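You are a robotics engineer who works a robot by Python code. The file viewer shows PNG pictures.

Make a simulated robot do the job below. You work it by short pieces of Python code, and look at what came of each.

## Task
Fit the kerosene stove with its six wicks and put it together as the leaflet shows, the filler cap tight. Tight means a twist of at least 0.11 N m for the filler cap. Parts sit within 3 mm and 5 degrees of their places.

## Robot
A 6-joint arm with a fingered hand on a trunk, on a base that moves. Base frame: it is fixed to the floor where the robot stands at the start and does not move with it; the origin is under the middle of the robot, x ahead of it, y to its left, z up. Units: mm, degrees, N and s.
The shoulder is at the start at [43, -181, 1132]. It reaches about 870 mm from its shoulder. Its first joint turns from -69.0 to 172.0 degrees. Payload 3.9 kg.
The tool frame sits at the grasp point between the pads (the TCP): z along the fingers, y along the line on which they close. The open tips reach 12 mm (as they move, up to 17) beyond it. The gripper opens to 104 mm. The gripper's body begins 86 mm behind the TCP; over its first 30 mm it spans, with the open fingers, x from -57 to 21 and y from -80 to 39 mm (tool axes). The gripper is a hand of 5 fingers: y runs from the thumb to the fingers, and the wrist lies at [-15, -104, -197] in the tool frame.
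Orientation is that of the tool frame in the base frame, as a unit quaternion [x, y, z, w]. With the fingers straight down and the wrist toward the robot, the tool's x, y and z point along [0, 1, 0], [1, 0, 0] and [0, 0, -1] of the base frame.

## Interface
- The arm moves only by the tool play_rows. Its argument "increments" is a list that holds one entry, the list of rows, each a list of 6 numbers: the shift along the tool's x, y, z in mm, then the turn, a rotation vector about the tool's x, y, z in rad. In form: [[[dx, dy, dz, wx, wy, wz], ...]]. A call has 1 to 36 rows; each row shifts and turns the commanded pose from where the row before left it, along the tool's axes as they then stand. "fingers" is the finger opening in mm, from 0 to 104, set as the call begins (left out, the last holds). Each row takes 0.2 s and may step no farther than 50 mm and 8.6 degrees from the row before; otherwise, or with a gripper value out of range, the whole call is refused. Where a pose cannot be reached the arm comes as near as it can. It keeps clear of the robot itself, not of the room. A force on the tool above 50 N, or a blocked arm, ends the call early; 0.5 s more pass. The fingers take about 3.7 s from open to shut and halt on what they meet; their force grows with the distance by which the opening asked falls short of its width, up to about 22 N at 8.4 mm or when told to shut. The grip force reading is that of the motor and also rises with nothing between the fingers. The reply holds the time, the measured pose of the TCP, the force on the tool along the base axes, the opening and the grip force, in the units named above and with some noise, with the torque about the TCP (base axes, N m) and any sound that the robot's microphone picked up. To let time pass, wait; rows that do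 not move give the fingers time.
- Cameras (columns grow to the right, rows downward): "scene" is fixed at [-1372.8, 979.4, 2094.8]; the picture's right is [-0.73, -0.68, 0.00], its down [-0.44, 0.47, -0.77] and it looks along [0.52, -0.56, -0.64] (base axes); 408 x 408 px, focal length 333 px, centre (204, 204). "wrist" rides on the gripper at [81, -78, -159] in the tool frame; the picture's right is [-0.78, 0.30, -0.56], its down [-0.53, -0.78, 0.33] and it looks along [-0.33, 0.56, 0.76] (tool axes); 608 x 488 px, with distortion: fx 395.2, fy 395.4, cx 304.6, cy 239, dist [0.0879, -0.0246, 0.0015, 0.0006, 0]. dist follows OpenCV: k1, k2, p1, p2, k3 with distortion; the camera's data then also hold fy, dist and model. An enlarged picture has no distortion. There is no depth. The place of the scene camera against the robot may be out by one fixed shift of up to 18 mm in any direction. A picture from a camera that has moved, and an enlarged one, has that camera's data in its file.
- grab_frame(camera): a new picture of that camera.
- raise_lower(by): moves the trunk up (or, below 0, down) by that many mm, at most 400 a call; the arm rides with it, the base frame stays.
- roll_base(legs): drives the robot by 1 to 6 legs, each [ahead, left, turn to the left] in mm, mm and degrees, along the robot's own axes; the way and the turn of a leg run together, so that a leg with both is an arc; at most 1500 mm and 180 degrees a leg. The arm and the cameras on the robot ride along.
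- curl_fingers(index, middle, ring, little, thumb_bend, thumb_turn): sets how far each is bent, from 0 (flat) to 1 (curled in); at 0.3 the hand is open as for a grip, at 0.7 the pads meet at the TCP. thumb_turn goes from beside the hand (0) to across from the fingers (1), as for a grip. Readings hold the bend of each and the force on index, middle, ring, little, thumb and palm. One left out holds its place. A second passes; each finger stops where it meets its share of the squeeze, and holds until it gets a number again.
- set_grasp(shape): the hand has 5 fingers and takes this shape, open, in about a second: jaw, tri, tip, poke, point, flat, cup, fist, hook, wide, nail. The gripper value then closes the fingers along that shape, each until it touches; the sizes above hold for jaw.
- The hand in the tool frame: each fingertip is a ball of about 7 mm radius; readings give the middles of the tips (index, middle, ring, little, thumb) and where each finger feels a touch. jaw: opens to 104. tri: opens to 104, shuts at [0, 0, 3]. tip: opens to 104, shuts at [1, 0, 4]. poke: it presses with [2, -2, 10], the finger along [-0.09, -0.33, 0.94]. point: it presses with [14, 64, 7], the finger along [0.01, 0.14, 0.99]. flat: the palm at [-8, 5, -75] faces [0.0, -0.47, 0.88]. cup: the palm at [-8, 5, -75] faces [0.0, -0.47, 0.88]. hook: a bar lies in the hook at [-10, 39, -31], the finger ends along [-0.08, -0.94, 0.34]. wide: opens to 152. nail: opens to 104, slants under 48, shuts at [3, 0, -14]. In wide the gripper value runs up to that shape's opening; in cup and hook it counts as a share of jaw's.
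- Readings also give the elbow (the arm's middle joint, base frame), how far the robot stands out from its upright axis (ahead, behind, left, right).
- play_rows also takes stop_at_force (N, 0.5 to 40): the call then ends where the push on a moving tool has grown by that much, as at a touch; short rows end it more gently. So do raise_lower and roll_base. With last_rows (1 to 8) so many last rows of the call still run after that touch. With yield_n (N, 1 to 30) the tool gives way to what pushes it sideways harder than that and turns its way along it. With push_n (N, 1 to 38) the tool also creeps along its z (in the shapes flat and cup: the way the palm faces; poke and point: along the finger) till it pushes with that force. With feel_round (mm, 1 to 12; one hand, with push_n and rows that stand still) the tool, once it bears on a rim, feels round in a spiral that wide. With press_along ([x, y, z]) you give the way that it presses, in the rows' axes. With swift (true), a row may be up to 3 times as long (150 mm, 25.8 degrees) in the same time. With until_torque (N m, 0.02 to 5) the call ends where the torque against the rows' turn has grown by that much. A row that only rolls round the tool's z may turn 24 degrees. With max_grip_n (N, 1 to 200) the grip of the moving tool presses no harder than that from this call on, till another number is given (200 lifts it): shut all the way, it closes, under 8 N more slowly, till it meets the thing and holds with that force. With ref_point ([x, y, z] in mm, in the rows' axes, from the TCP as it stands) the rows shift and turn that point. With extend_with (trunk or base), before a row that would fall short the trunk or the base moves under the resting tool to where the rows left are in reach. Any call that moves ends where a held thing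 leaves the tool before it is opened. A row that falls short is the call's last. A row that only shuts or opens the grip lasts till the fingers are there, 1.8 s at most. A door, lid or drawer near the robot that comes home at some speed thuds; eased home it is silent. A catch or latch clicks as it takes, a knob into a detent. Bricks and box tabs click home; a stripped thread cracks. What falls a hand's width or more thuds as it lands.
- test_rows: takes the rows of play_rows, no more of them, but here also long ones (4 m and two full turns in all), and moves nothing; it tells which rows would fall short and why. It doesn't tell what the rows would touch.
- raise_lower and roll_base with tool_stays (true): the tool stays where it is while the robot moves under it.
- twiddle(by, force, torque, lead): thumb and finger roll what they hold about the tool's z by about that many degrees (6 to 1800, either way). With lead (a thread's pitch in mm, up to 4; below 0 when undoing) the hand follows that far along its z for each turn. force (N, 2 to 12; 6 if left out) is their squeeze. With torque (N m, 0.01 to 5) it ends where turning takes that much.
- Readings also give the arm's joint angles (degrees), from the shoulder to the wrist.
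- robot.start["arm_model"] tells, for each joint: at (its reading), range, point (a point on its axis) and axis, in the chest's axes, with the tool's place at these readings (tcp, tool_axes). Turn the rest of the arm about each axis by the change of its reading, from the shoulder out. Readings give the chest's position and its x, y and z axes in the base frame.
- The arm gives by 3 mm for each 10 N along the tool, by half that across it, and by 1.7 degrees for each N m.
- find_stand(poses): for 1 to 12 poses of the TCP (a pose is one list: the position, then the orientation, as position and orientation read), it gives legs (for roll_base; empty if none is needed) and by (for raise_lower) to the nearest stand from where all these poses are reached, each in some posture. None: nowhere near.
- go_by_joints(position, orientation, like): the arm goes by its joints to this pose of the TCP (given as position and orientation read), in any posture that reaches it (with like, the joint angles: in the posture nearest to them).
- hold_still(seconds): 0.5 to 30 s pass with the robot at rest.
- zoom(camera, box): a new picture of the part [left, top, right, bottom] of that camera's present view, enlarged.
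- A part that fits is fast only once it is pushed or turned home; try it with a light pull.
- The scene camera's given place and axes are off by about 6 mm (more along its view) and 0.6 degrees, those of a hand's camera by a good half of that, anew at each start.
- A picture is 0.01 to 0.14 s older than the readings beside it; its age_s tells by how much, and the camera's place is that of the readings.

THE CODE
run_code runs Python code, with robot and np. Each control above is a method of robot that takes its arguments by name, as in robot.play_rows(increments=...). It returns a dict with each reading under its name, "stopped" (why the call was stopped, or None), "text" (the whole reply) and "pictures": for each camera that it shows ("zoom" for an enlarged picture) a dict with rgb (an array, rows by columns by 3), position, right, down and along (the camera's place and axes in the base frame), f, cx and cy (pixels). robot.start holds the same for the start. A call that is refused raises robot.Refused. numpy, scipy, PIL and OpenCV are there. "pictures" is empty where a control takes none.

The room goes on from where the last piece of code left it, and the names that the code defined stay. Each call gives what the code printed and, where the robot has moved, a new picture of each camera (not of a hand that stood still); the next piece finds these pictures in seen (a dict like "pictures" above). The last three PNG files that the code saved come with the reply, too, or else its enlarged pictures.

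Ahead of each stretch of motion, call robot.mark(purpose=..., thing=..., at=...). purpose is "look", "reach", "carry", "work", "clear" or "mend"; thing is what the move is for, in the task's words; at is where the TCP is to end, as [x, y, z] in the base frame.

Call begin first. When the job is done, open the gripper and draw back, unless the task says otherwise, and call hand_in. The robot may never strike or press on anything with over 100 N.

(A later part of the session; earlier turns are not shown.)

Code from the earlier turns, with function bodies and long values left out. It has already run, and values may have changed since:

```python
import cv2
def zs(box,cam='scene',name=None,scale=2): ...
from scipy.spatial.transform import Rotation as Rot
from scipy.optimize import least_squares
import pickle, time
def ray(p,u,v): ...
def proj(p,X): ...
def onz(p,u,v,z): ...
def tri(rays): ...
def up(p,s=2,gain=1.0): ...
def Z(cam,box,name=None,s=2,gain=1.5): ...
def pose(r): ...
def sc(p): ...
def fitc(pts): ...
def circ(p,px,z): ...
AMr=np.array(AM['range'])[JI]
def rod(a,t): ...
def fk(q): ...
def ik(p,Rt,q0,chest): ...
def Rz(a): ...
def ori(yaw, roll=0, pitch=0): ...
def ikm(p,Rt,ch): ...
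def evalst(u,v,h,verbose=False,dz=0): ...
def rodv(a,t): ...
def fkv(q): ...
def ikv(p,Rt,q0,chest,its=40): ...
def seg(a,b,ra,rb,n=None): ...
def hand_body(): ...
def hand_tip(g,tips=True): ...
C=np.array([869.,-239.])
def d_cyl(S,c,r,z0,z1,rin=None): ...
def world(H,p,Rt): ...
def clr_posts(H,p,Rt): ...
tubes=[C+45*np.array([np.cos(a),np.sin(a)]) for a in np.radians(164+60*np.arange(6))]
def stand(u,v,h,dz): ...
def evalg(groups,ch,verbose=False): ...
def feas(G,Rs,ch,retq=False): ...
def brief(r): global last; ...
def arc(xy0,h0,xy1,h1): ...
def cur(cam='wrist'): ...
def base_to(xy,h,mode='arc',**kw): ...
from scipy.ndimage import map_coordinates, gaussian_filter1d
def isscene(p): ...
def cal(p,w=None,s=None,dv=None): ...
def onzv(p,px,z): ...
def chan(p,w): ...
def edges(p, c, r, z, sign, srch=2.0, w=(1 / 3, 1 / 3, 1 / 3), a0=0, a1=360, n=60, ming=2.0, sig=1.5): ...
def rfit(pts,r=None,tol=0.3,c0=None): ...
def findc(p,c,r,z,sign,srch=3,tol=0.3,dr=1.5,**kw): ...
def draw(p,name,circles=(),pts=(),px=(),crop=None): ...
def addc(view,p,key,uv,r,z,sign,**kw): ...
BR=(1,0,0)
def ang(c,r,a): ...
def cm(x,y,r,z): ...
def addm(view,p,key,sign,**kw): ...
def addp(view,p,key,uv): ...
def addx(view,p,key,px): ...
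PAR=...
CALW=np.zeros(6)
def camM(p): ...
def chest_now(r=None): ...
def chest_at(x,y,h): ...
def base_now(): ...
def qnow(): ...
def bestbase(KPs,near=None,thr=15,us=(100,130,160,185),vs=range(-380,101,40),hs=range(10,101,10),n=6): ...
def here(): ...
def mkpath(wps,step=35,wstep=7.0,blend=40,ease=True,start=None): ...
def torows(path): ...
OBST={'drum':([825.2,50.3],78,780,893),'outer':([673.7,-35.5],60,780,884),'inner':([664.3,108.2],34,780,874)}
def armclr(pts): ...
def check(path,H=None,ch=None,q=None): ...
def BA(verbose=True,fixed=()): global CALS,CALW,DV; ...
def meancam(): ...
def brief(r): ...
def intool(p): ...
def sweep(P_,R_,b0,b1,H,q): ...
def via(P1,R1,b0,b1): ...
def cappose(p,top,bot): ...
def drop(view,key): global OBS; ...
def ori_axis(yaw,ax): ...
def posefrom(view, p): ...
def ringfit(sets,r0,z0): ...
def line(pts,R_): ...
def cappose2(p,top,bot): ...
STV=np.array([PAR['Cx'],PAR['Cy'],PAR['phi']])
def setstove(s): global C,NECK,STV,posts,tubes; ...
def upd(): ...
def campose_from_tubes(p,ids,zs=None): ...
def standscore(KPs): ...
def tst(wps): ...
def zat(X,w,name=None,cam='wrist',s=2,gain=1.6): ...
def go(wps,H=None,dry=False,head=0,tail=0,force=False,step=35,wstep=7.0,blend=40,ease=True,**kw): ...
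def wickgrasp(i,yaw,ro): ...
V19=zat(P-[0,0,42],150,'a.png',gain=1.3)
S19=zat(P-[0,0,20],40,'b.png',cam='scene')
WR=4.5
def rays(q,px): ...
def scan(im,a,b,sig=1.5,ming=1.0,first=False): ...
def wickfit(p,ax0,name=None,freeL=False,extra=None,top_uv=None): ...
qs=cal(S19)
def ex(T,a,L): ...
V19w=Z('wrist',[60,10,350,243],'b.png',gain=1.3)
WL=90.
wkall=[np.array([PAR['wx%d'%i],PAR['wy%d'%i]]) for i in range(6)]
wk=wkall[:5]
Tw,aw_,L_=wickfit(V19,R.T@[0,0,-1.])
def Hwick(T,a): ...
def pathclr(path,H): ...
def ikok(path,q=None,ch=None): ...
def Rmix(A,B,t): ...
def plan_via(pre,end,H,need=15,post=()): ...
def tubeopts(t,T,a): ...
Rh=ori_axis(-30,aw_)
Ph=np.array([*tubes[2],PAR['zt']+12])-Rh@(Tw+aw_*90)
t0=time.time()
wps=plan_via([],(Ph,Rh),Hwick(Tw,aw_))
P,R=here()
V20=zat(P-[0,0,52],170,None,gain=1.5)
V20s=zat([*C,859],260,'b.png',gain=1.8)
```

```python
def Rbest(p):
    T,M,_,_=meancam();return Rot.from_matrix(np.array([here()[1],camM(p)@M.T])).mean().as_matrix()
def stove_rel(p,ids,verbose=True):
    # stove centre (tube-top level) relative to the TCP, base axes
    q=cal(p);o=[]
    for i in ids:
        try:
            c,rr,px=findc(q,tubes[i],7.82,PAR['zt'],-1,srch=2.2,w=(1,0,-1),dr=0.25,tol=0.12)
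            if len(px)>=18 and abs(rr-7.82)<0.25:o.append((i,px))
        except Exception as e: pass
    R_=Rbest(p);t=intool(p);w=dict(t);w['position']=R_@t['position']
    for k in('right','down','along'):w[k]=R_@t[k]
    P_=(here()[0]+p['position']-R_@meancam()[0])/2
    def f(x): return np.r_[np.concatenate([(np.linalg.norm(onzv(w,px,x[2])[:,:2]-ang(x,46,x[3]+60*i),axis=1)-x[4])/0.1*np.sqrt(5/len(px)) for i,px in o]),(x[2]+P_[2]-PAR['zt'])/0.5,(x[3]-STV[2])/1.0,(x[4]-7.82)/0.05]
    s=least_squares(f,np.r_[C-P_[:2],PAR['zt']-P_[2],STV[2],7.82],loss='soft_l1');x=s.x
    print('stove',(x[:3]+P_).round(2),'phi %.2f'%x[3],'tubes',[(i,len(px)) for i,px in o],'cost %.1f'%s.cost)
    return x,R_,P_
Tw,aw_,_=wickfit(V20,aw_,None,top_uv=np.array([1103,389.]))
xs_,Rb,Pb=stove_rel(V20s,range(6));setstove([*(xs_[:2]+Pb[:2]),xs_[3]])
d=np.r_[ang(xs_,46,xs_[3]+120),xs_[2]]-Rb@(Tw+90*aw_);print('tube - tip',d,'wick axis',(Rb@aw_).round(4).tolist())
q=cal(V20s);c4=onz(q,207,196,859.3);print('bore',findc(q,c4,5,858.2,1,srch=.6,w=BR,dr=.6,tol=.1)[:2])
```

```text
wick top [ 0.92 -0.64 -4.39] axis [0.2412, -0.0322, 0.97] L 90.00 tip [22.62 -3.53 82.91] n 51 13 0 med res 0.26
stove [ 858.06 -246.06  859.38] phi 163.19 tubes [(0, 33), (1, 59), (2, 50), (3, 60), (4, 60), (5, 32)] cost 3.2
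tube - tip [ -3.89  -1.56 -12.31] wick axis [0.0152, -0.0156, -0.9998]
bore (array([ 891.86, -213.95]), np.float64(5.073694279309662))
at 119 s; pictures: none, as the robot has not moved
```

```python
def wickfit(p,ax0,name=None,top_uv=None,top_prior=None):
    q=intool(p);o=q['position'];im=cv2.GaussianBlur(chan(p,(.7,0,.3)),(0,0),1.0);GPt=np.array([1.1,0.1,3.5])
    ax0=np.array(ax0)/np.linalg.norm(ax0);x=np.r_[GPt-6*ax0 if top_prior is None else top_prior,ax0[:2]/ax0[2],WR]
    def un(x):a=np.r_[x[3:5],1];return x[:3],a/np.linalg.norm(a),x[5]
    rob=lambda e:np.sign(e)*np.sqrt(np.log1p(e*e))
    def res(x,side,bot,hard):
        T,a,rr=un(x);d=rays(q,side);n=np.cross(d,a);n/=np.linalg.norm(n,axis=1)[:,None];out=[rob((np.abs(n@(T-o))-rr)/hard)]
        if len(bot):
            d=rays(q,bot);c=T+(WL-1.5)*a;X=o+d*(((c-o)@a)/(d@a))[:,None];out.append(rob((np.linalg.norm(X-c,axis=1)-rr)/(2*hard)))
        out+= [np.cross(GPt-T,a)/0.25,[(rr-WR)/0.08,((GPt-T)@a-6)/2]]
        if top_uv is not None: out.append((proj(q,T)[0]-top_uv)/1.5)
        if top_prior is not None: out.append((T-top_prior)/0.4)
        return np.concatenate(out)
    for it,(w,smax,hard) in enumerate([(3,45,.6),(3,72,.4),(1.5,80,.3),(0.8,86,.08),(0.6,86,.05)]):
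        T,a,_=un(x);side=[];bot=[]
        n=np.cross(T-o,a);n/=np.linalg.norm(n);m=np.cross(a,n);m*=np.sign(m@(o-T))
        for s in np.arange(14,smax,2.0):
            for sg in (1,-1):
                c=T+s*a;e=proj(q,[c+sg*n*(WR-w),c+sg*n*(WR+w)])
                if e[1,1]>e[0,1] and s<30: continue
                h=scan(im,*e)
                if h is not None:side.append(h)
        if it>=2:
            ww={2:3.5,3:1.2,4:0.7}[it]
            for th in np.radians(np.arange(-60,61,10)):
                u=m*np.cos(th)+n*np.sin(th);c=T+(WL-1.5)*a;h=scan(im,*proj(q,[c+u*(WR-ww),c+u*(WR+ww)]))
                if h is not None:bot.append(h)
        sol=least_squares(res,x,args=(np.array(side),np.array(bot),hard));x=sol.x
    T,a,rr=un(x);print('wick top',T,'axis',a.round(4).tolist(),'r %.2f'%rr,'tip',T+a*WL,'n',len(side),len(bot),'med res %.2f'%np.median(np.abs(sol.fun)))
    if name:draw(q,name,pts=[T,T+a*WL],px=side+bot)
    return T,a
T19,a19=wickfit(V19,aw_,None,top_uv=np.array([1080,427.]))
Tw,aw_=wickfit(V20,aw_,None,top_uv=np.array([1103,389.]))
d=np.r_[ang(xs_,46,xs_[3]+120),xs_[2]]-Rb@(Tw+90*aw_);print('tube - tip',d,'wick axis',(Rb@aw_).round(4).tolist())
```

```text
wick top [-0.4   0.57 -2.68] axis [0.2469, -0.0509, 0.9677] r 4.50 tip [21.81 -4.01 84.42] n 64 13 med res 0.25
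wick top [-0.2   0.48 -2.17] axis [0.2485, -0.0375, 0.9679] r 4.55 tip [22.16 -2.89 84.95] n 56 13 med res 0.21
tube - tip [ -4.06  -0.37 -10.48] wick axis [0.0143, -0.0064, -0.9999]
at 119 s; pictures: none, as the robot has not moved
```

```python
def rel(dlist,**kw):
    R_=here()[1];return brief(robot.play_rows(increments=[[[float(x) for x in np.r_[R_.T@np.array(d,float),0,0,0]] for d in dlist]],**kw))
r=rel([[-1.6,-0.2,-2],[-1.5,-0.1,-2.5],[0,0,-2]])
P,R=here();V21=zat(P-[0,0,52],170,None,gain=1.5);V21s=zat([*C,859],260,None,gain=1.8)
Tw,aw_=wickfit(V21,aw_,'a.png',top_prior=Tw)
xs_,Rb,Pb=stove_rel(V21s,range(6));d=np.r_[ang(xs_,46,xs_[3]+120),xs_[2]]-Rb@(Tw+90*aw_);print('tube - tip',d,'wick axis',(Rb@aw_).round(4).tolist())
```

```text
t 119.9 P [ 869.  -289.5  951. ] yaw -29.6 z [-0.08 -0.24 -0.97] F [-0.4, 0.1, -0.3] T [-0.02, 0.0, 0.01] gap 6.7 gf 7.7 ff [6.7, 0.0, 0.1, 0.0, 6.7, 0.0] stop None
    touch: [[0.7, 3.7, 3.5], -, -, -, [1.0, -4.0, 3.7]]
    joints allow a turn about the tool's z of: [30.0, -90.0]
wick top [-0.2   0.49 -2.18] axis [0.2487, -0.0379, 0.9678] r 4.56 tip [22.18 -2.91 84.93] n 58 13 med res 0.19
stove [ 858.88 -245.72  859.66] phi 163.13 tubes [(0, 36), (1, 58), (2, 44), (3, 60), (4, 60), (5, 37)] cost 2.8
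tube - tip [-1.45 -1.06 -4.07] wick axis [0.0146, -0.0069, -0.9999]
at 120 s; pictures: scene, wrist, a.png
```

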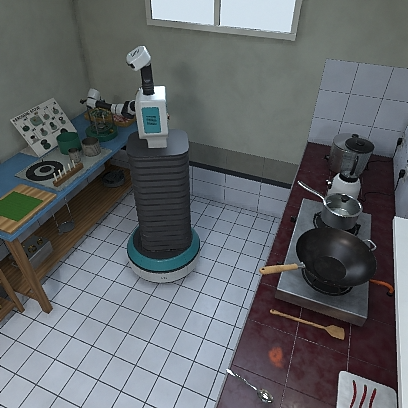

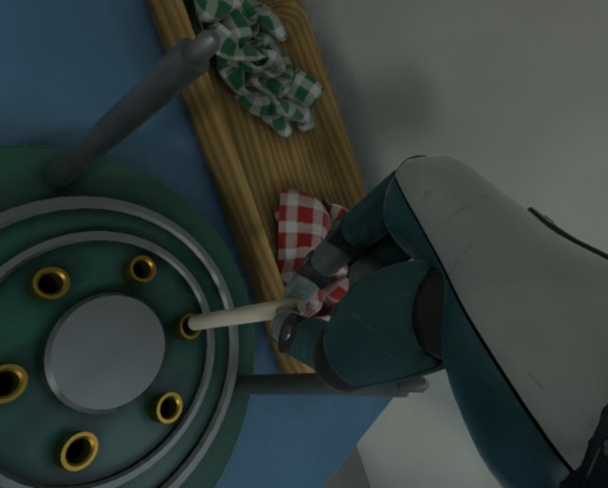

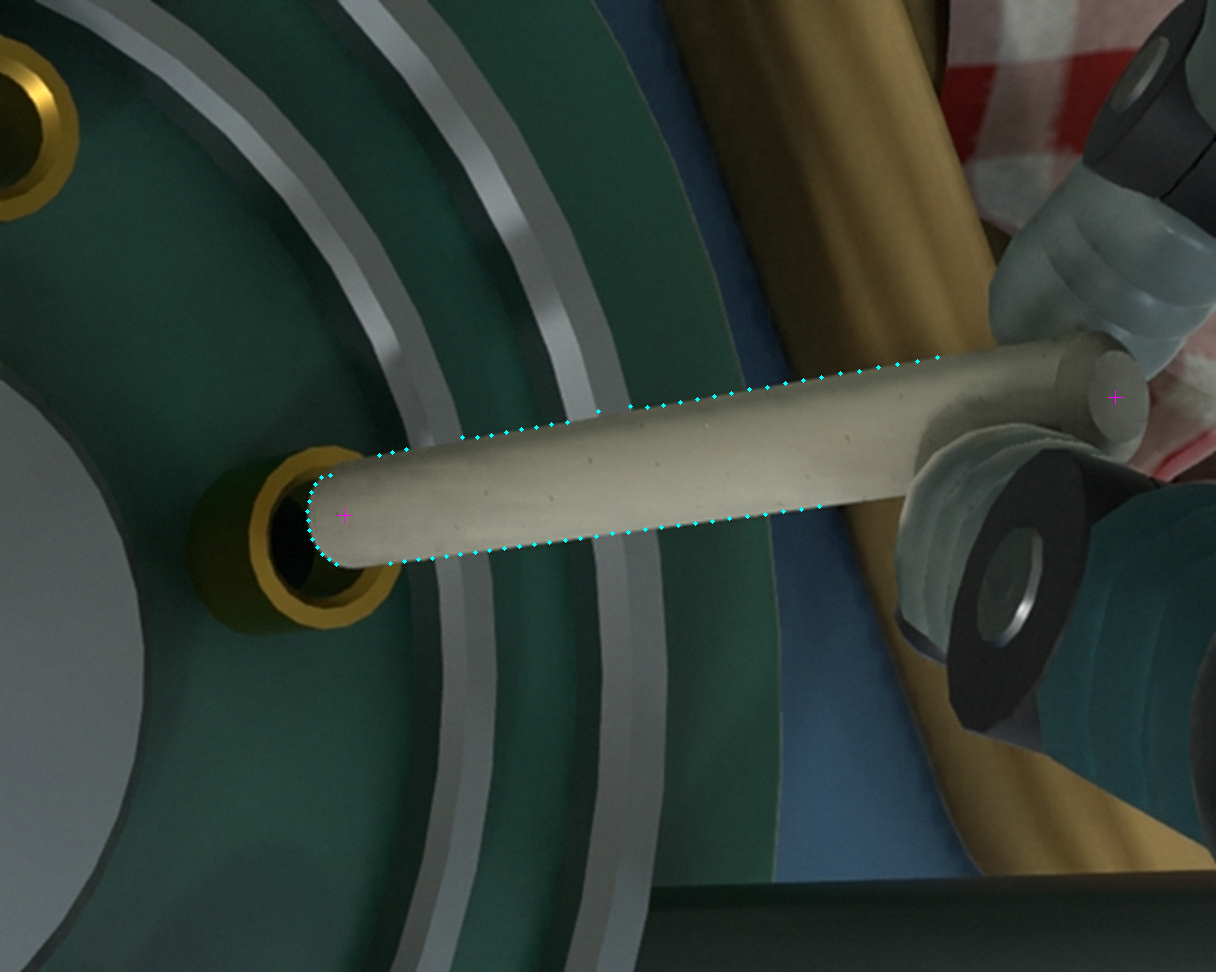

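```python
def insert(d,axb,Ttop,zend=873.0,f=3.0,gain=0.85):
    P,R=here();tot=(P+R@Ttop)[2]-zend;h=-d[2]
    pts=[np.zeros(3)];lat=gain*np.array([d[0],d[1],0]);lean=np.array([axb[0],axb[1],0])*84
    n=max(1,int(round((h-2)/3)))
    for k in range(1,n+1):pts.append(lat*min(1,k/max(1,n-1))+[0,0,-(h-2)*k/n])
    z=h-2
    for dz in [2,2,3]+[5]*30:
        if tot-z<12:dz=2.5
        z=min(tot,z+dz);pts.append(lat+lean*np.clip((z-h-2)/25,0,1)+[0,0,-z])
        if z>=tot:break
    r=rel(np.diff(pts,axis=0),stop_at_force=f);P,R=here();print('wick top z if unslipped',(P+R@Ttop)[2]);return r
r=insert(d,Rb@aw_,Tw)
P,R=here();V22=zat(P-[0,0,10],150,'a.png',gain=2.2);S22=Z('scene',[76,100,124,148],'b.png',s=2.5)
```

```text
t 124.6 P [ 869.6 -290.   871.8] yaw -29.6 z [-0.08 -0.24 -0.97] F [0.1, 0.5, 0.9] T [-0.02, 0.01, 0.01] gap 6.7 gf 7.7 ff [6.9, 0.0, 0.1, 0.0, 6.9, 0.0] stop None
    touch: [[0.8, 3.9, 3.9], -, -, -, [1.2, -3.9, 3.5]]
    joints allow a turn about the tool's z of: [20.0, -70.0]
wick top z if unslipped 873.984814825309
at 125 s; pictures: scene, wrist, a.png, b.png
```

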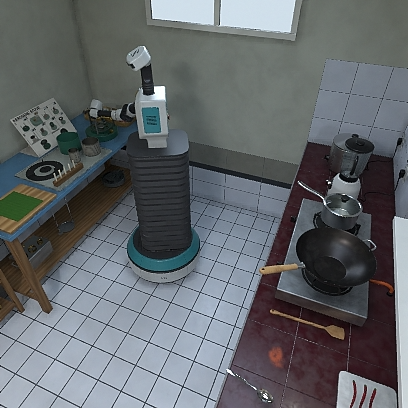

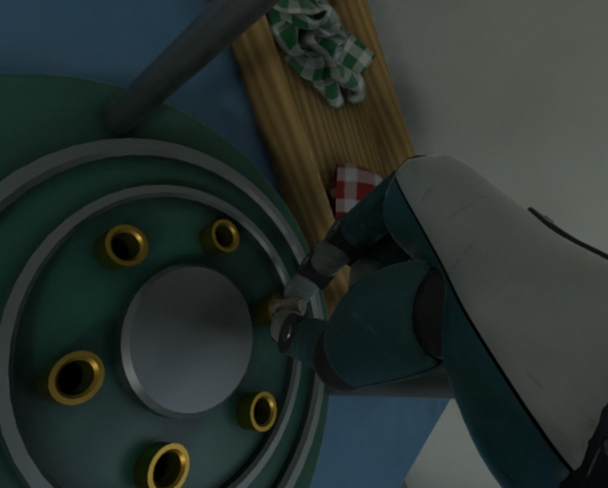

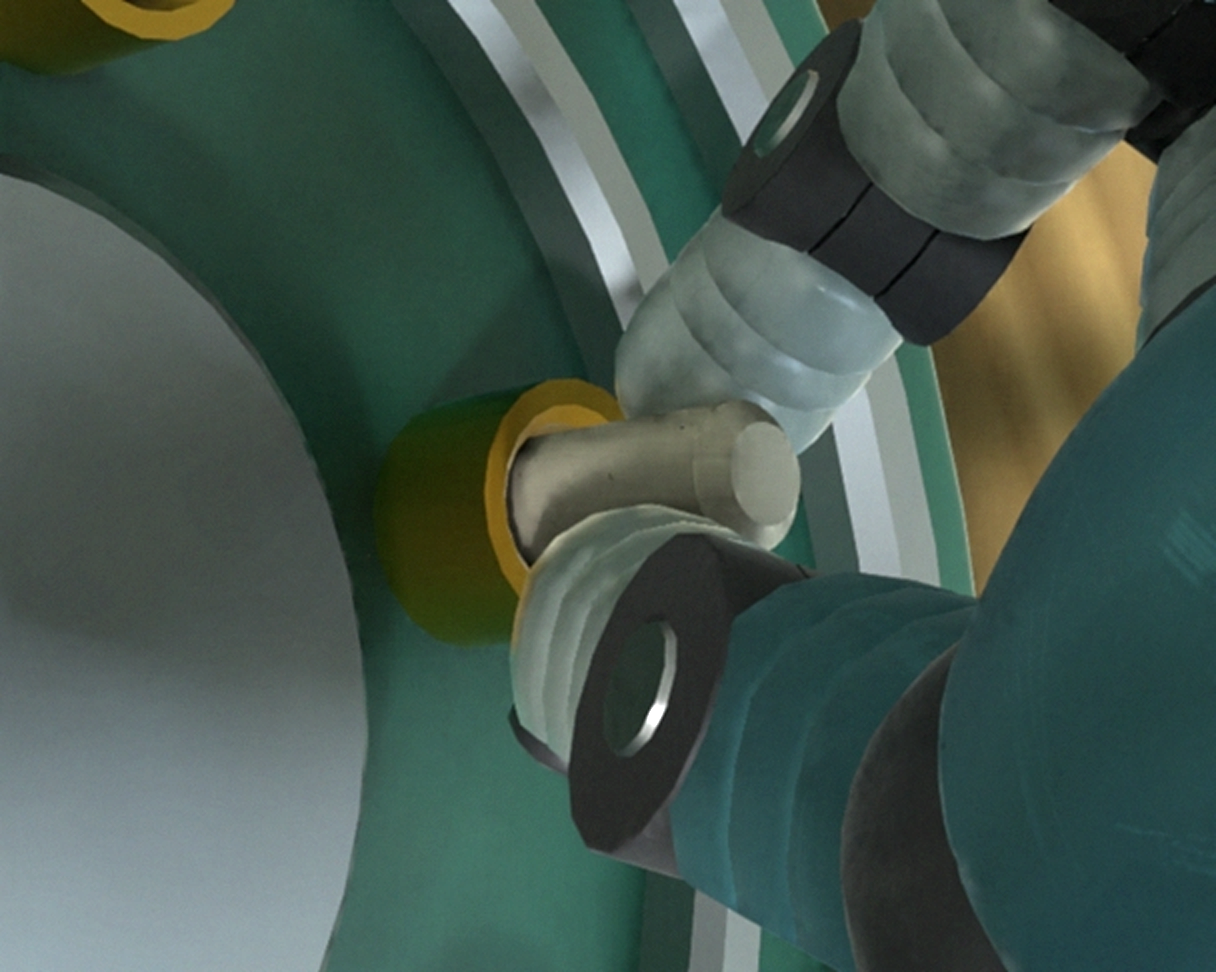

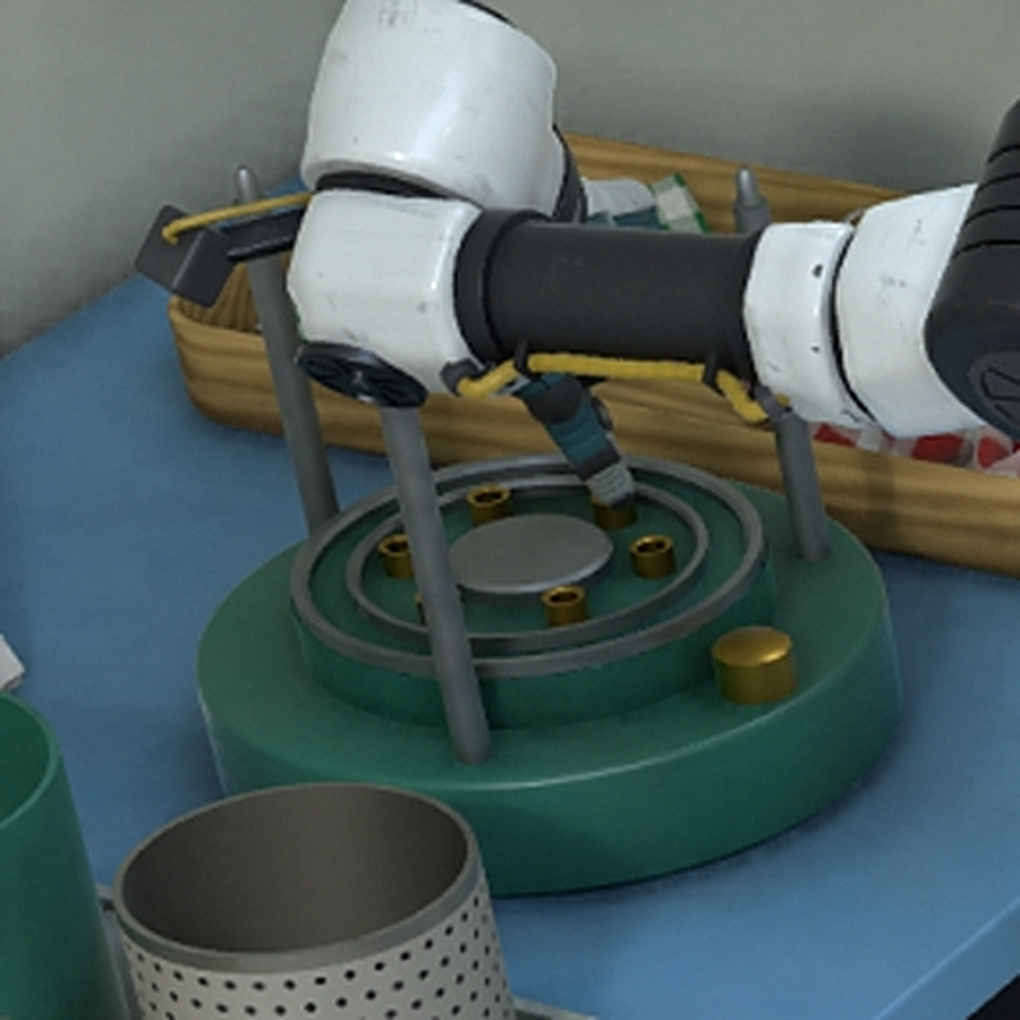

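```python
r=rel([[0,0,-0.7]]*5,stop_at_force=2.5)
P,R=here();V23=zat(P-[0,0,10],150,'a.png',gain=2.2);V23s=zat([*C,859],300,None,gain=2.2);xs_,Rb,Pb=stove_rel(V23s,[0,1,3,4,5])
```

```text
t 126.0 P [ 869.5 -290.8  871.2] yaw -29.6 z [-0.08 -0.24 -0.97] F [0.8, 0.4, 2.5] T [-0.02, 0.0, 0.0] gap 6.7 gf 7.4 ff [7.1, 0.0, 0.0, 0.0, 7.0, 0.1] stop stopped in row 5: the force on the tool changed by as much as was asked; the commanded pose now lies on the row's line, as far along as the tool got
    touch: [[1.4, 4.3, 3.6], -, -, -, [0.7, -4.4, 3.2]]
    joints allow a turn about the tool's z of: [20.0, -70.0]
    stopped in row 5: the force on the tool changed by as much as was asked; the commanded pose now lies on the row's line, as far along as the tool got
stove [ 858.2  -245.78  859.09] phi 163.16 tubes [(1, 60), (3, 59), (4, 60), (5, 47)] cost 3.5
at 126 s; pictures: scene, wrist, a.png
```

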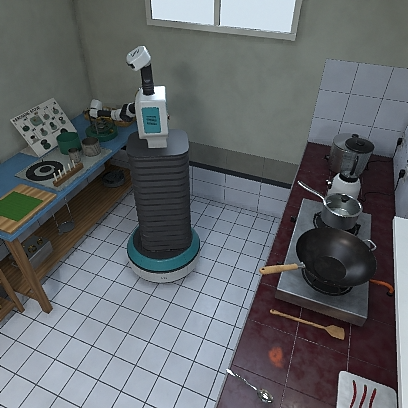

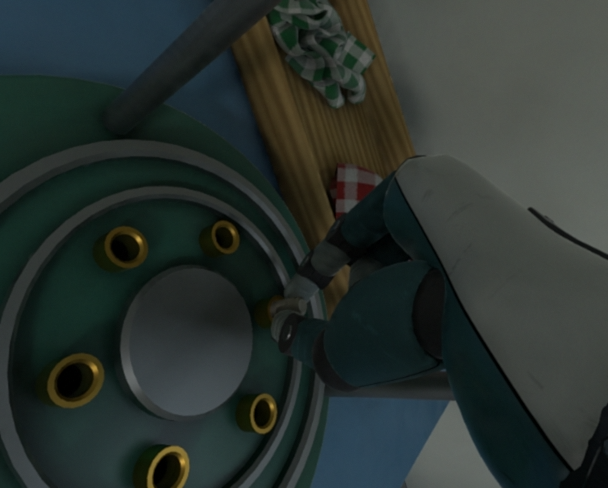

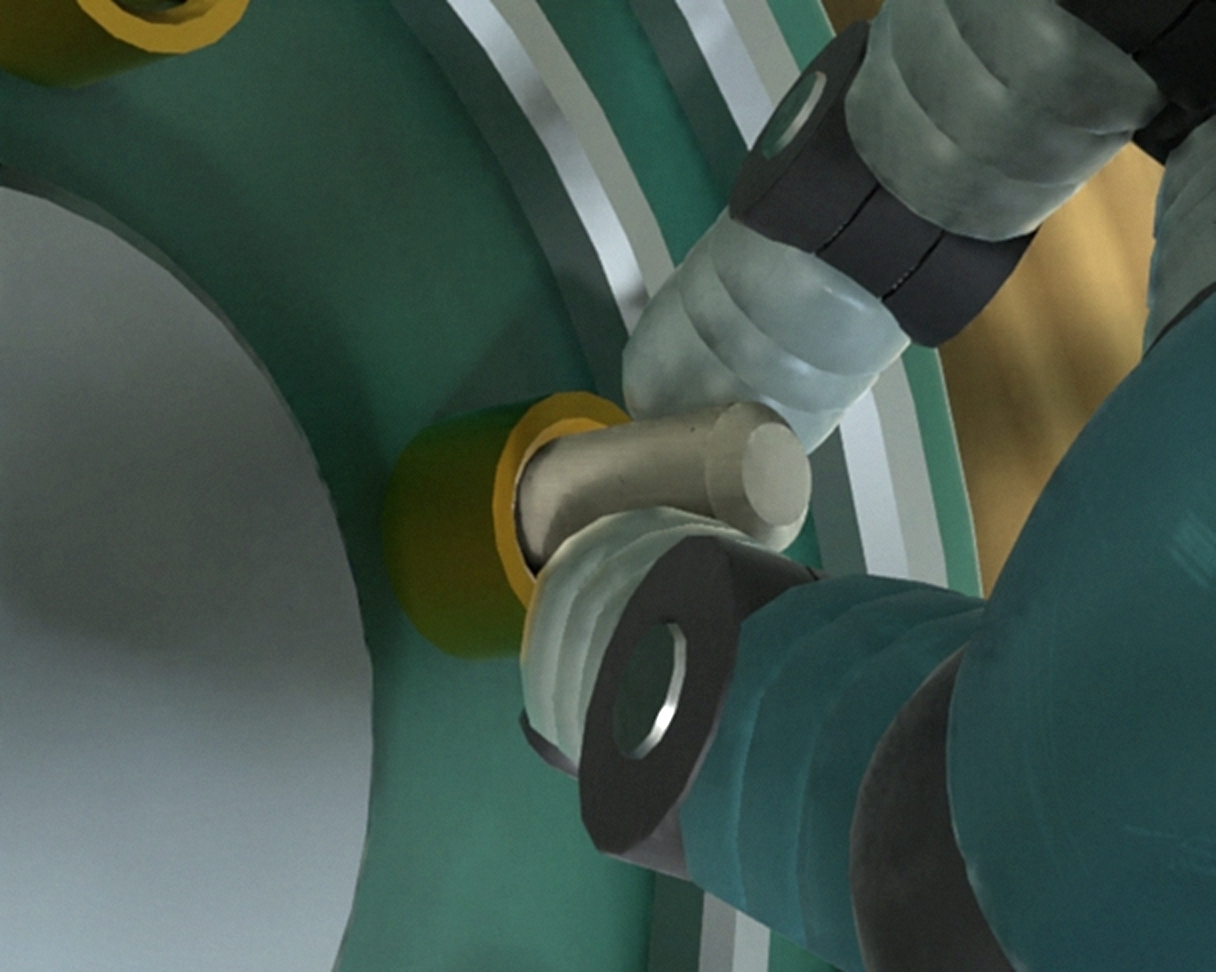

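```python
setstove([858.35,-245.85,163.16])
def plan_back(i,yaw,ro,H,need=13,Pg=None,Rg=None):
    P,R=here()
    if Pg is None:Pg,Rg=wickgrasp(i,yaw,ro)
    c=[]
    for z1 in (940,970,1000):
      for dx in (-60,-25,10):
        for dy in (40,100,160):
            for z2 in (1000,1020,1045):
                v1=np.array([P[0],P[1],z1]);v2=np.array([P[0]+dx,P[1]+dy,z2]);v3=Pg+[0,0,65]
                c.append((z1+np.linalg.norm(v2-v1)+np.linalg.norm(v3-v2),v1,v2,v3))
    c.sort(key=lambda a:a[0]);need=min(need,pathclr([(P+[0,0,z],R) for z in (0,30,60)],H).min()-1)
    for L,v1,v2,v3 in c:
        f0=np.linalg.norm(v2-v1)/(np.linalg.norm(v2-v1)+np.linalg.norm(v3-v2))
        for f in (f0,0.0):
            wps=[(v1,R),(v2,Rmix(R,Rg,f)),(v3,Rg),(Pg,Rg)]
            if pathclr(mkpath(wps,step=10,wstep=3,ease=False)[:40],H).min()<need:continue
            m=ikok(mkpath(wps))
            if m>=3: print('via',v1,v2,'f',round(f,2),'ik',round(m));return wps
    raise RuntimeError('no path')
def release(t,name='b.png'):
    P,R=here();robot.mark(purpose='clear',thing='wick',at=(P+[0,0,25]).tolist())
    r=rel([[0,0,0]]*2+[[0,0,5],[0,0,10],[0,0,10]],fingers=20)
    OBST['wick%d'%t]=(tubes[t],5,780,874);v=zat([*tubes[t],866],150,None,gain=2.2);draw(cal(v),name,pts=[[*tubes[t],873.4]])
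def reachwick(i,yaw,ro):
    global wk
    wk=wkall[:i+1];wps=plan_back(i,yaw,ro,hand_tip(20));Pg=wps[-1][0]
    robot.mark(purpose='reach',thing='wick',at=Pg.tolist());r=go(wps,H=hand_tip(20),fingers=20)
    v=zat(Pg-[0,0,14],170,None,gain=1.3);R_=Rbest(v);P_=(here()[0]+v['position']-R_@meancam()[0])/2
    tp_=R_.T@(np.array([*wkall[i],PAR['wz']])-P_);draw(intool(v),'a.png',pts=[tp_]);print('aim',Pg,'needed shift (tool)',R_.T@(Pg-P_),'top px',proj(intool(v),tp_));return v
GP=np.array([1.0,0.0,3.4]);PAR['wz']=877.7
release(2)
V24=reachwick(4,96,14)
```

```text
t 128.1 P [ 867.5 -291.2  897.7] yaw -29.6 z [-0.08 -0.24 -0.97] F [-0.4, 0.1, -0.1] T [0.0, 0.02, 0.0] gap 20.5 gf 0.2 ff [0.0, 0.1, 0.0, 0.0, 0.0, 0.0] stop None
    joints allow a turn about the tool's z of: [20.0, -80.0]
via [ 867.5 -291.2  940. ] [ 807.5 -191.2 1020. ] f 0.23 ik 4
rows 23 margin 14 sing 64 err 0.2 arm (56, 'p0') hand (18.5, 'posts') q [ 21.  -8.  94.  10. -80. -51.]
t 133.8 P [541.2 183.2 878. ] yaw 96.1 z [ 0.24  0.03 -0.97] F [-0.8, -0.3, -0.6] T [-0.02, -0.01, 0.02] gap 20.5 gf 0.1 ff [0.0, 0.0, 0.1, 0.0, 0.0, 0.1] stop None
    joints allow a turn about the tool's z of: [0.0, -130.0]
aim [540.05 180.91 875.74] needed shift (tool) [ 2.09 -1.31  1.49] top px [[763.74 489.76]]
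at 134 s; pictures: scene, wrist, b.png, a.png
```

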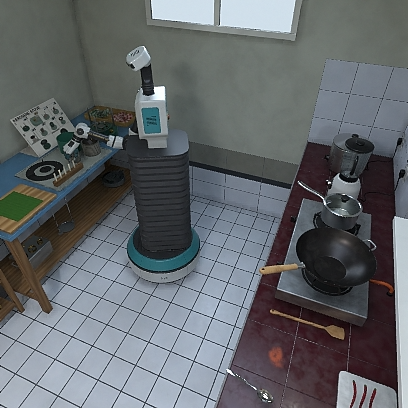

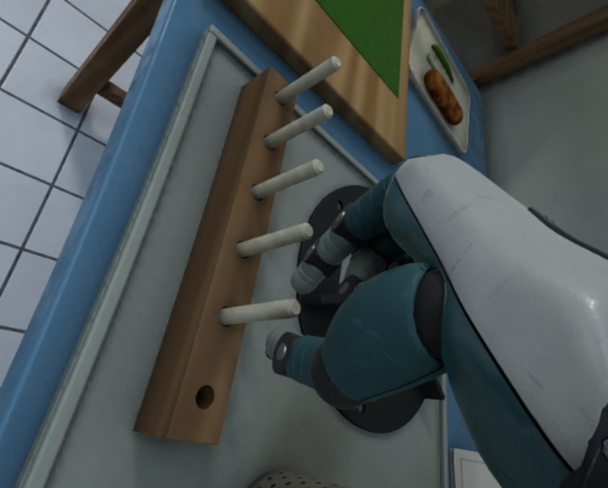

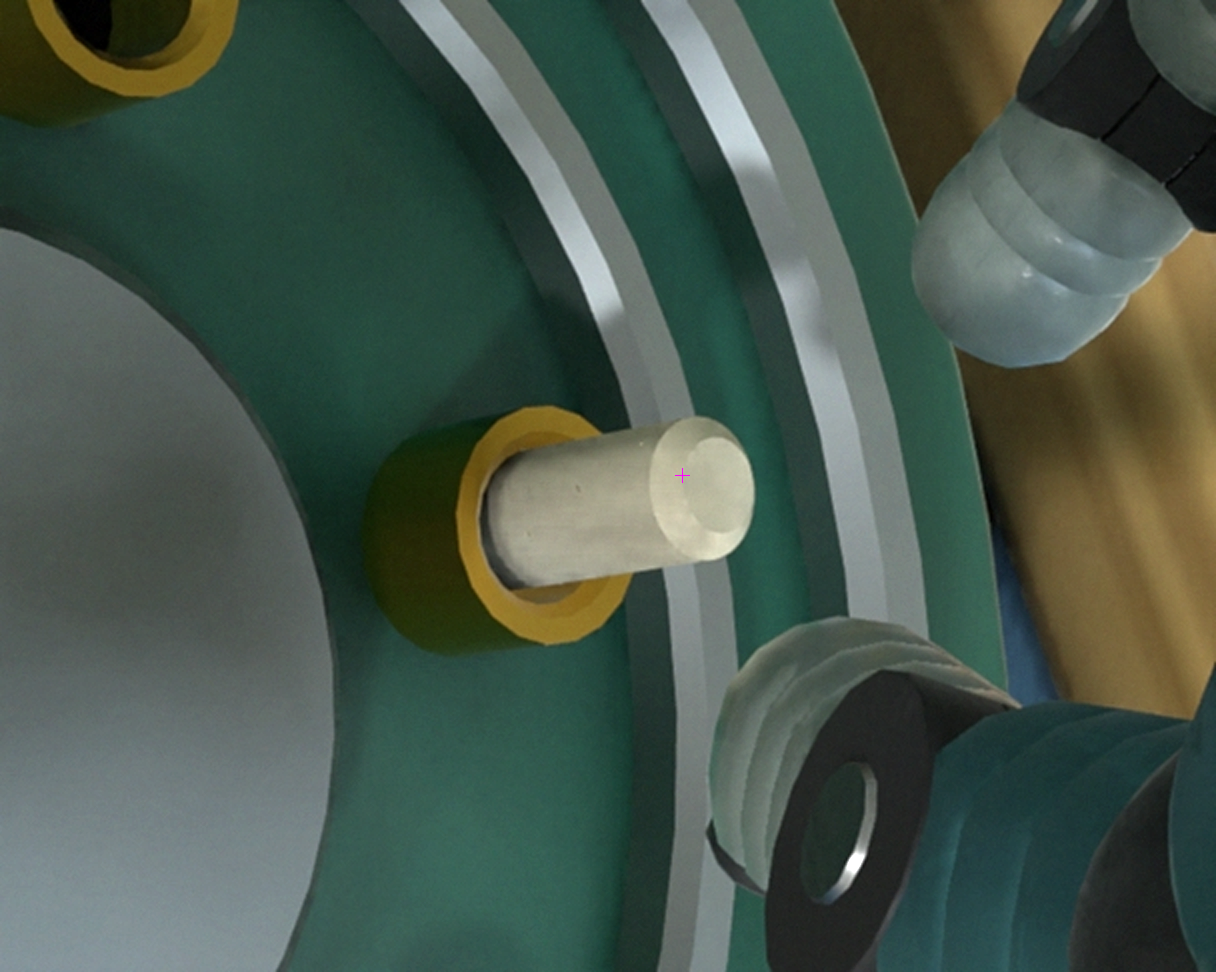

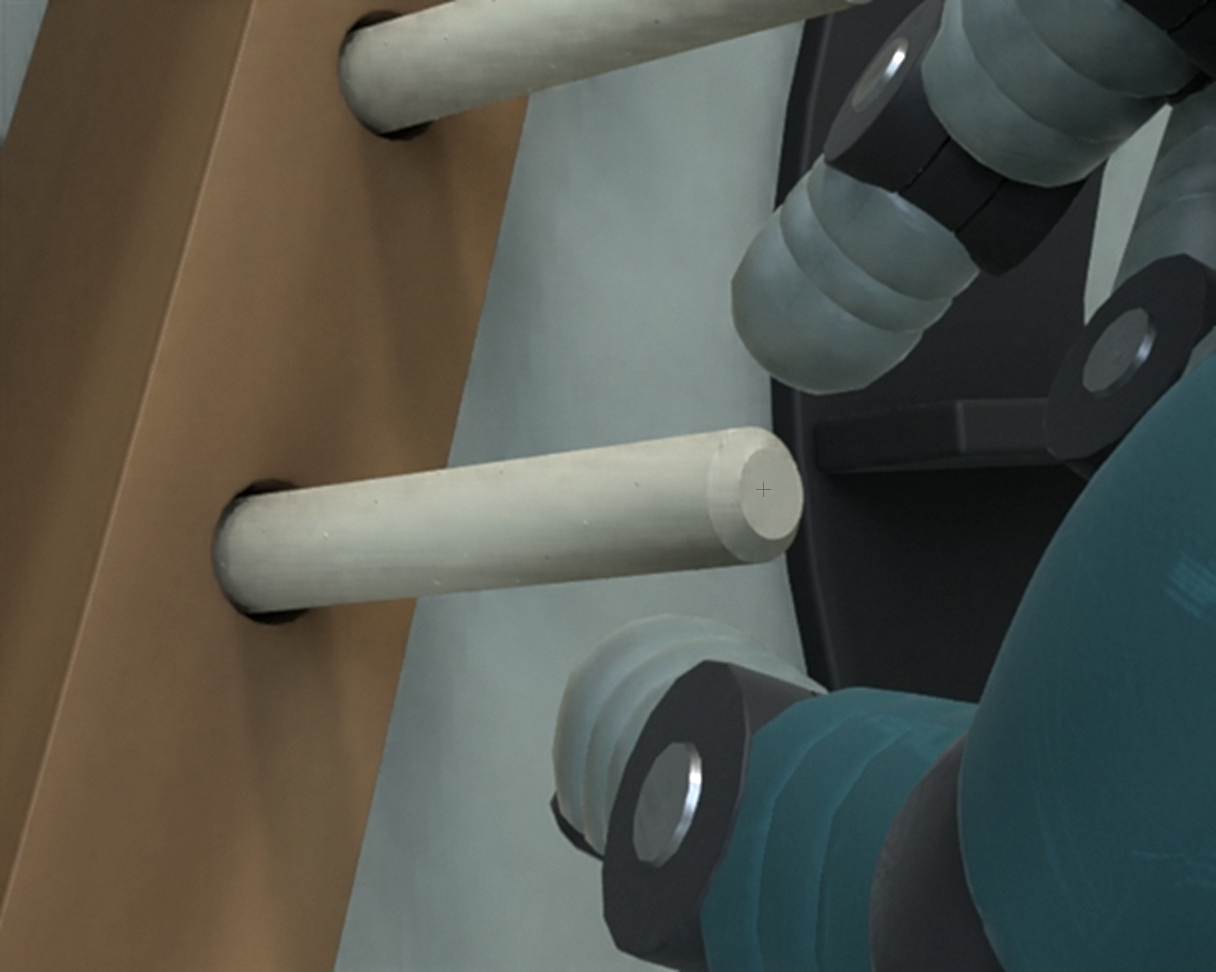

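```python
def grab(v,uv,gain=0.75):
    R_=Rbest(v);P_=(here()[0]+v['position']-R_@meancam()[0])/2;q=intool(v);d=rays(q,uv)[0];dn=R_.T@[0,0,-1.]
    top=q['position']+d*((P_[2]-PAR['wz'])-q['position']@dn)/(d@dn);sh=top+5.5*dn-GP;print('shift',sh)
    r=brief(robot.play_rows(increments=[[[*map(float,sh*gain),0,0,0]]+[[0.]*6]*4],fingers=0,max_grip_n=8));print(r['fingertips'])
    assert 5.5<r['finger_gap']<10 and r['finger forces'][0]>4
    return dn
def carry(t,yaw,dn,hover=9):
    global wk,Tw,aw_
    wk=wk[:-1];aw_=dn+[0,-0.04,0];aw_/=np.linalg.norm(aw_);Tw=np.array([1.1,0.1,3.5])-5.7*aw_
    P,R=here();Rh=ori_axis(yaw,aw_);Ph=np.array([*tubes[t],PAR['zt']+hover])-Rh@(Tw+aw_*90);H=Hwick(Tw,aw_)
    wps=plan_via([(P+[0,0,105],R)],(Ph,Rh),H)
    robot.mark(purpose='carry',thing='wick',at=[*tubes[t],871.3]);r=go(wps,H=H);return look(t)
def look(t,uv=None,prior=None):
    global Tw,aw_,Vw,Vs
    P,R=here();Vw=zat(P-[0,0,52],170,None,gain=1.5);Vs=zat([*C,859],280,None,gain=1.8)
    Tw,aw_=wickfit(Vw,aw_,'a.png',top_uv=None if uv is None else np.array(uv,float),top_prior=prior)
    xs_,Rb,Pb=stove_rel(Vs,[i for i in range(6) if 'wick%d'%i not in OBST]);d=np.r_[ang(xs_,46,xs_[3]+60*t),xs_[2]]-Rb@(Tw+90*aw_)
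    print('tube - tip',d,'wick axis',(Rb@aw_).round(4).tolist(),'top px',proj(intool(Vw),Tw));return d,Rb@aw_
dn=grab(V24,(771,492))
d,axb=carry(1,0,dn)
```

```text
shift [ 1.46 -1.12  1.65]
t 135.3 P [541.  180.8 876.9] yaw 96.1 z [ 0.24  0.03 -0.97] F [-0.5, -0.4, 0.2] T [0.01, 0.0, -0.02] gap 4.9 gf 8.1 ff [7.0, 0.0, 0.0, 0.0, 6.6, 0.0] stop None
    mean force: [-0.04, 0.35, 0.22]
    touch: [[2.0, 2.0, 4.2], -, -, -, [0.7, -6.5, 2.0]]
    joints allow a turn about the tool's z of: [0.0, -140.0]
[[1.6, 6.8, 4.0], [-8.4, -3.0, -53.1], [-25.2, -6.8, -60.0], [-35.6, -7.2, -65.8], [-0.5, -12.0, 2.6]]
Traceback (most recent call last):
  File "code73", line 20, in <module>
    dn=grab(V24,(771,492))
  File "code73", line 6, in grab
    assert 5.5<r['finger_gap']<10 and r['finger forces'][0]>4
           ^^^^^^^^^^^^^^^^^^^^^^^^^^^^^^^^^^^^^^^^^^^^^^^^^^
AssertionError
at 135 s; pictures: scene, wrist
```

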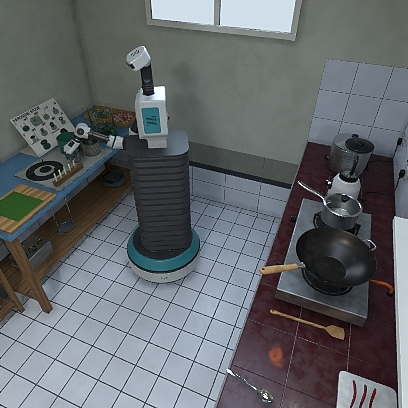

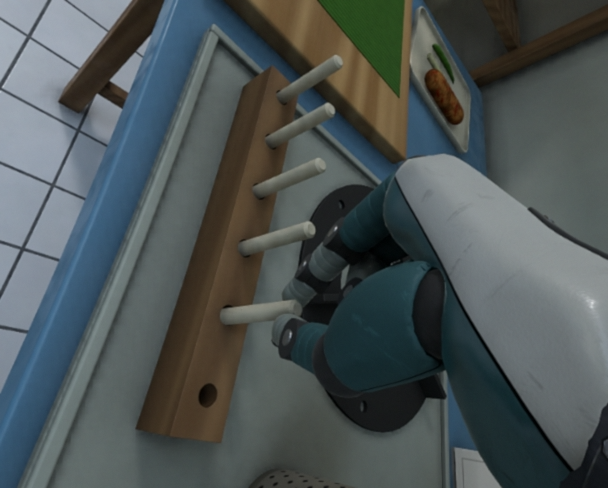

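```python
def pinchpt():
    f=np.array(last['fingertips']);m=(f[0]+f[4])/2;return np.array([0.5*m[0]+0.6,m[1]+0.55,3.5])
def wickfit(p,ax0,name=None,top_uv=None,top_prior=None,smaxs=(45,72,80,86,86),usebot=True):
    q=intool(p);o=q['position'];im=cv2.GaussianBlur(chan(p,(.7,0,.3)),(0,0),1.0);GPt=pinchpt()
    ax0=np.array(ax0)/np.linalg.norm(ax0);x=np.r_[GPt-5.5*ax0 if top_prior is None else top_prior,ax0[:2]/ax0[2],WR]
    def un(x):a=np.r_[x[3:5],1];return x[:3],a/np.linalg.norm(a),x[5]
    rob=lambda e:np.sign(e)*np.sqrt(np.log1p(e*e))
    def res(x,side,bot,hard):
        T,a,rr=un(x);d=rays(q,side);n=np.cross(d,a);n/=np.linalg.norm(n,axis=1)[:,None];out=[rob((np.abs(n@(T-o))-rr)/hard)]
        if len(bot):
            d=rays(q,bot);c=T+(WL-1.5)*a;X=o+d*(((c-o)@a)/(d@a))[:,None];out.append(rob((np.linalg.norm(X-c,axis=1)-rr)/(2*hard)))
        out+= [np.cross(GPt-T,a)/0.25,[(rr-WR)/0.08,((GPt-T)@a-5.5)/1]]
        if top_uv is not None: out.append((proj(q,T)[0]-top_uv)/1.5)
        if top_prior is not None: out.append((T-top_prior)/0.4)
        return np.concatenate(out)
    for it,(w,smax,hard) in enumerate(zip((3,3,1.5,.8,.6),smaxs,(.6,.4,.3,.08,.05))):
        T,a,_=un(x);side=[];bot=[]
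        n=np.cross(T-o,a);n/=np.linalg.norm(n);m=np.cross(a,n);m*=np.sign(m@(o-T))
        for s in np.arange(14,smax,2.0):
            for sg in (1,-1):
                c=T+s*a;e=proj(q,[c+sg*n*(WR-w),c+sg*n*(WR+w)])
                if e[1,1]>e[0,1] and s<30: continue
                h=scan(im,*e)
                if h is not None:side.append(h)
        if it>=2 and usebot:
            ww={2:3.5,3:1.2,4:0.7}[it]
            for th in np.radians(np.arange(-60,61,10)):
                u=m*np.cos(th)+n*np.sin(th);c=T+(WL-1.5)*a;h=scan(im,*proj(q,[c+u*(WR-ww),c+u*(WR+ww)]))
                if h is not None:bot.append(h)
        sol=least_squares(res,x,args=(np.array(side),np.array(bot),hard));x=sol.x
    T,a,rr=un(x);print('wick top',T,'axis',a.round(4).tolist(),'r %.2f'%rr,'tip',T+a*WL,'n',len(side),len(bot),'med res %.2f'%np.median(np.abs(sol.fun)))
    if name:draw(q,name,pts=[T,T+a*WL],px=side+bot)
    return T,a
def carry(t,yaw,dn,hover=10):
    global wk,Tw,aw_
    wk=wk[:-1];aw_=dn+[0,-0.04,0];aw_/=np.linalg.norm(aw_);Tw=pinchpt()-5.3*aw_
    P,R=here();Rh=ori_axis(yaw,aw_);Ph=np.array([*tubes[t],PAR['zt']+hover])-Rh@(Tw+aw_*90);H=Hwick(Tw,aw_)
    wps=plan_via([(P+[0,0,105],R)],(Ph,Rh),H)
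    robot.mark(purpose='carry',thing='wick',at=[*tubes[t],871.3]);r=go(wps,H=H);return look(t)
v=zat(here()[0]-[0,0,14],170,'b.png',gain=1.3)
d,axb=carry(1,0,dn)
```

```text
Traceback (most recent call last):
  File "code74", line 42, in <module>
    d,axb=carry(1,0,dn)
                    ^^
NameError: name 'dn' is not defined
at 135 s; pictures: b.png
```

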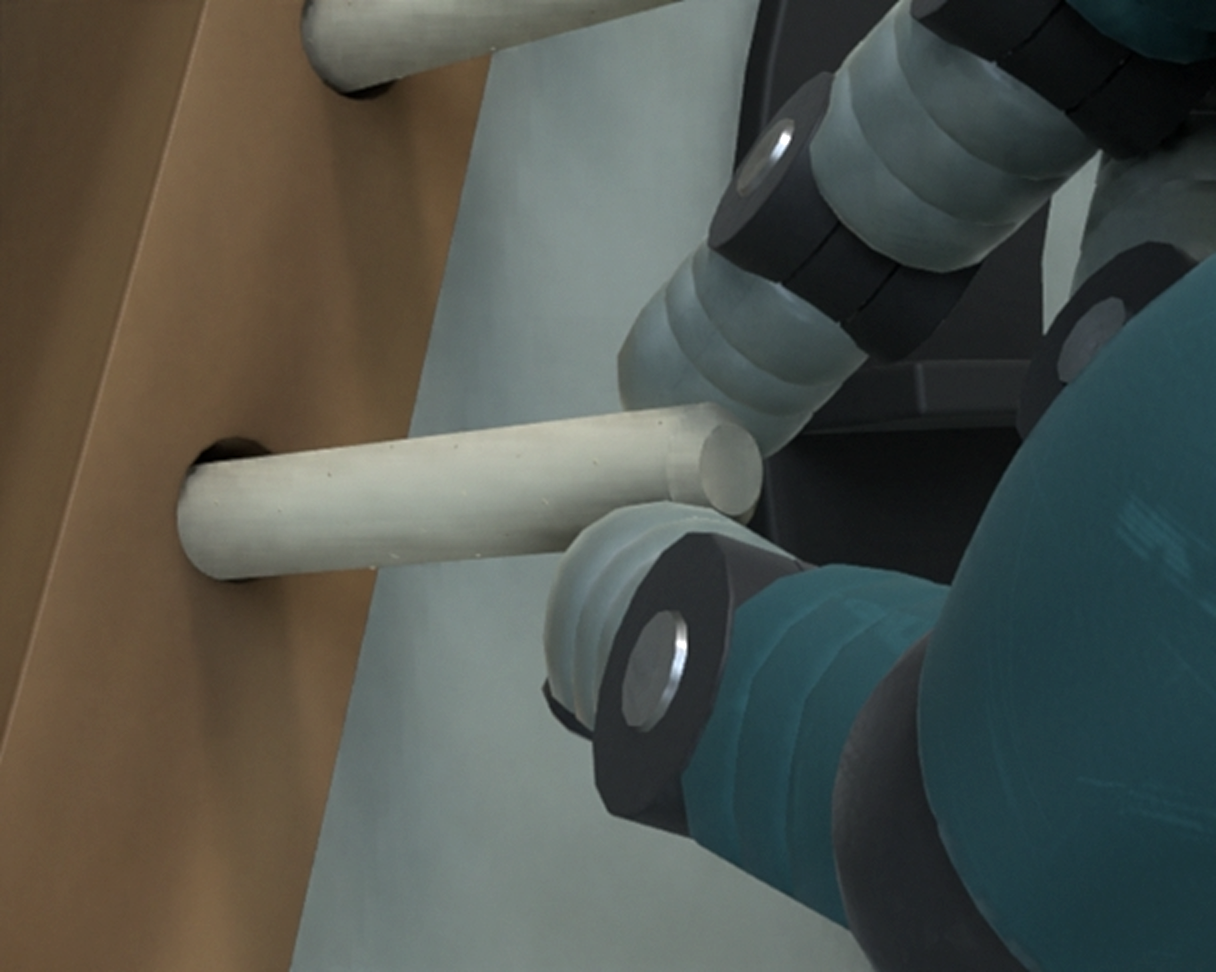

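```python
dn=here()[1].T@[0,0,-1.]
d,axb=carry(1,0,dn);print(last['fingertips'])
```

```text
via [ 766.67 -197.32 1027.79] f 1.0 len 565 ik 5
rows 22 margin 15 sing 45 err 0.2 arm (130, 'p0') hand (22.3, 'posts') q [  1.  61.  89.  22. -72.  49.]
t 140.9 P [ 824.7 -276.2  960.5] yaw -0.3 z [ 0.05 -0.25 -0.97] F [0.1, -0.6, 0.0] T [-0.01, -0.03, 0.02] gap 5.5 gf 7.7 ff [6.8, 0.1, 0.0, 0.0, 6.8, 0.1] stop None
    touch: [[2.4, 3.0, 4.0], -, -, -, [1.4, -5.4, 3.0]]
    joints allow a turn about the tool's z of: [100.0, -20.0]
wick top [ 0.31 -0.8  -1.5 ] axis [0.2524, -0.0111, 0.9676] r 4.54 tip [23.03 -1.8  85.58] n 64 11 med res 0.27
stove [ 858.53 -245.61  859.15] phi 163.12 tubes [(0, 60), (1, 51), (3, 56), (4, 59), (5, 60)] cost 3.3
tube - tip [ -3.04  -2.29 -13.29] wick axis [0.044, 0.0065, -0.999] top px [[1105.38  404.29]]
[[2.1, 6.9, 4.0], [-8.9, -2.2, -58.0], [-25.0, -3.9, -65.0], [-36.8, -5.5, -70.2], [0.4, -10.6, 3.3]]
at 141 s; pictures: scene, wrist, a.png
```

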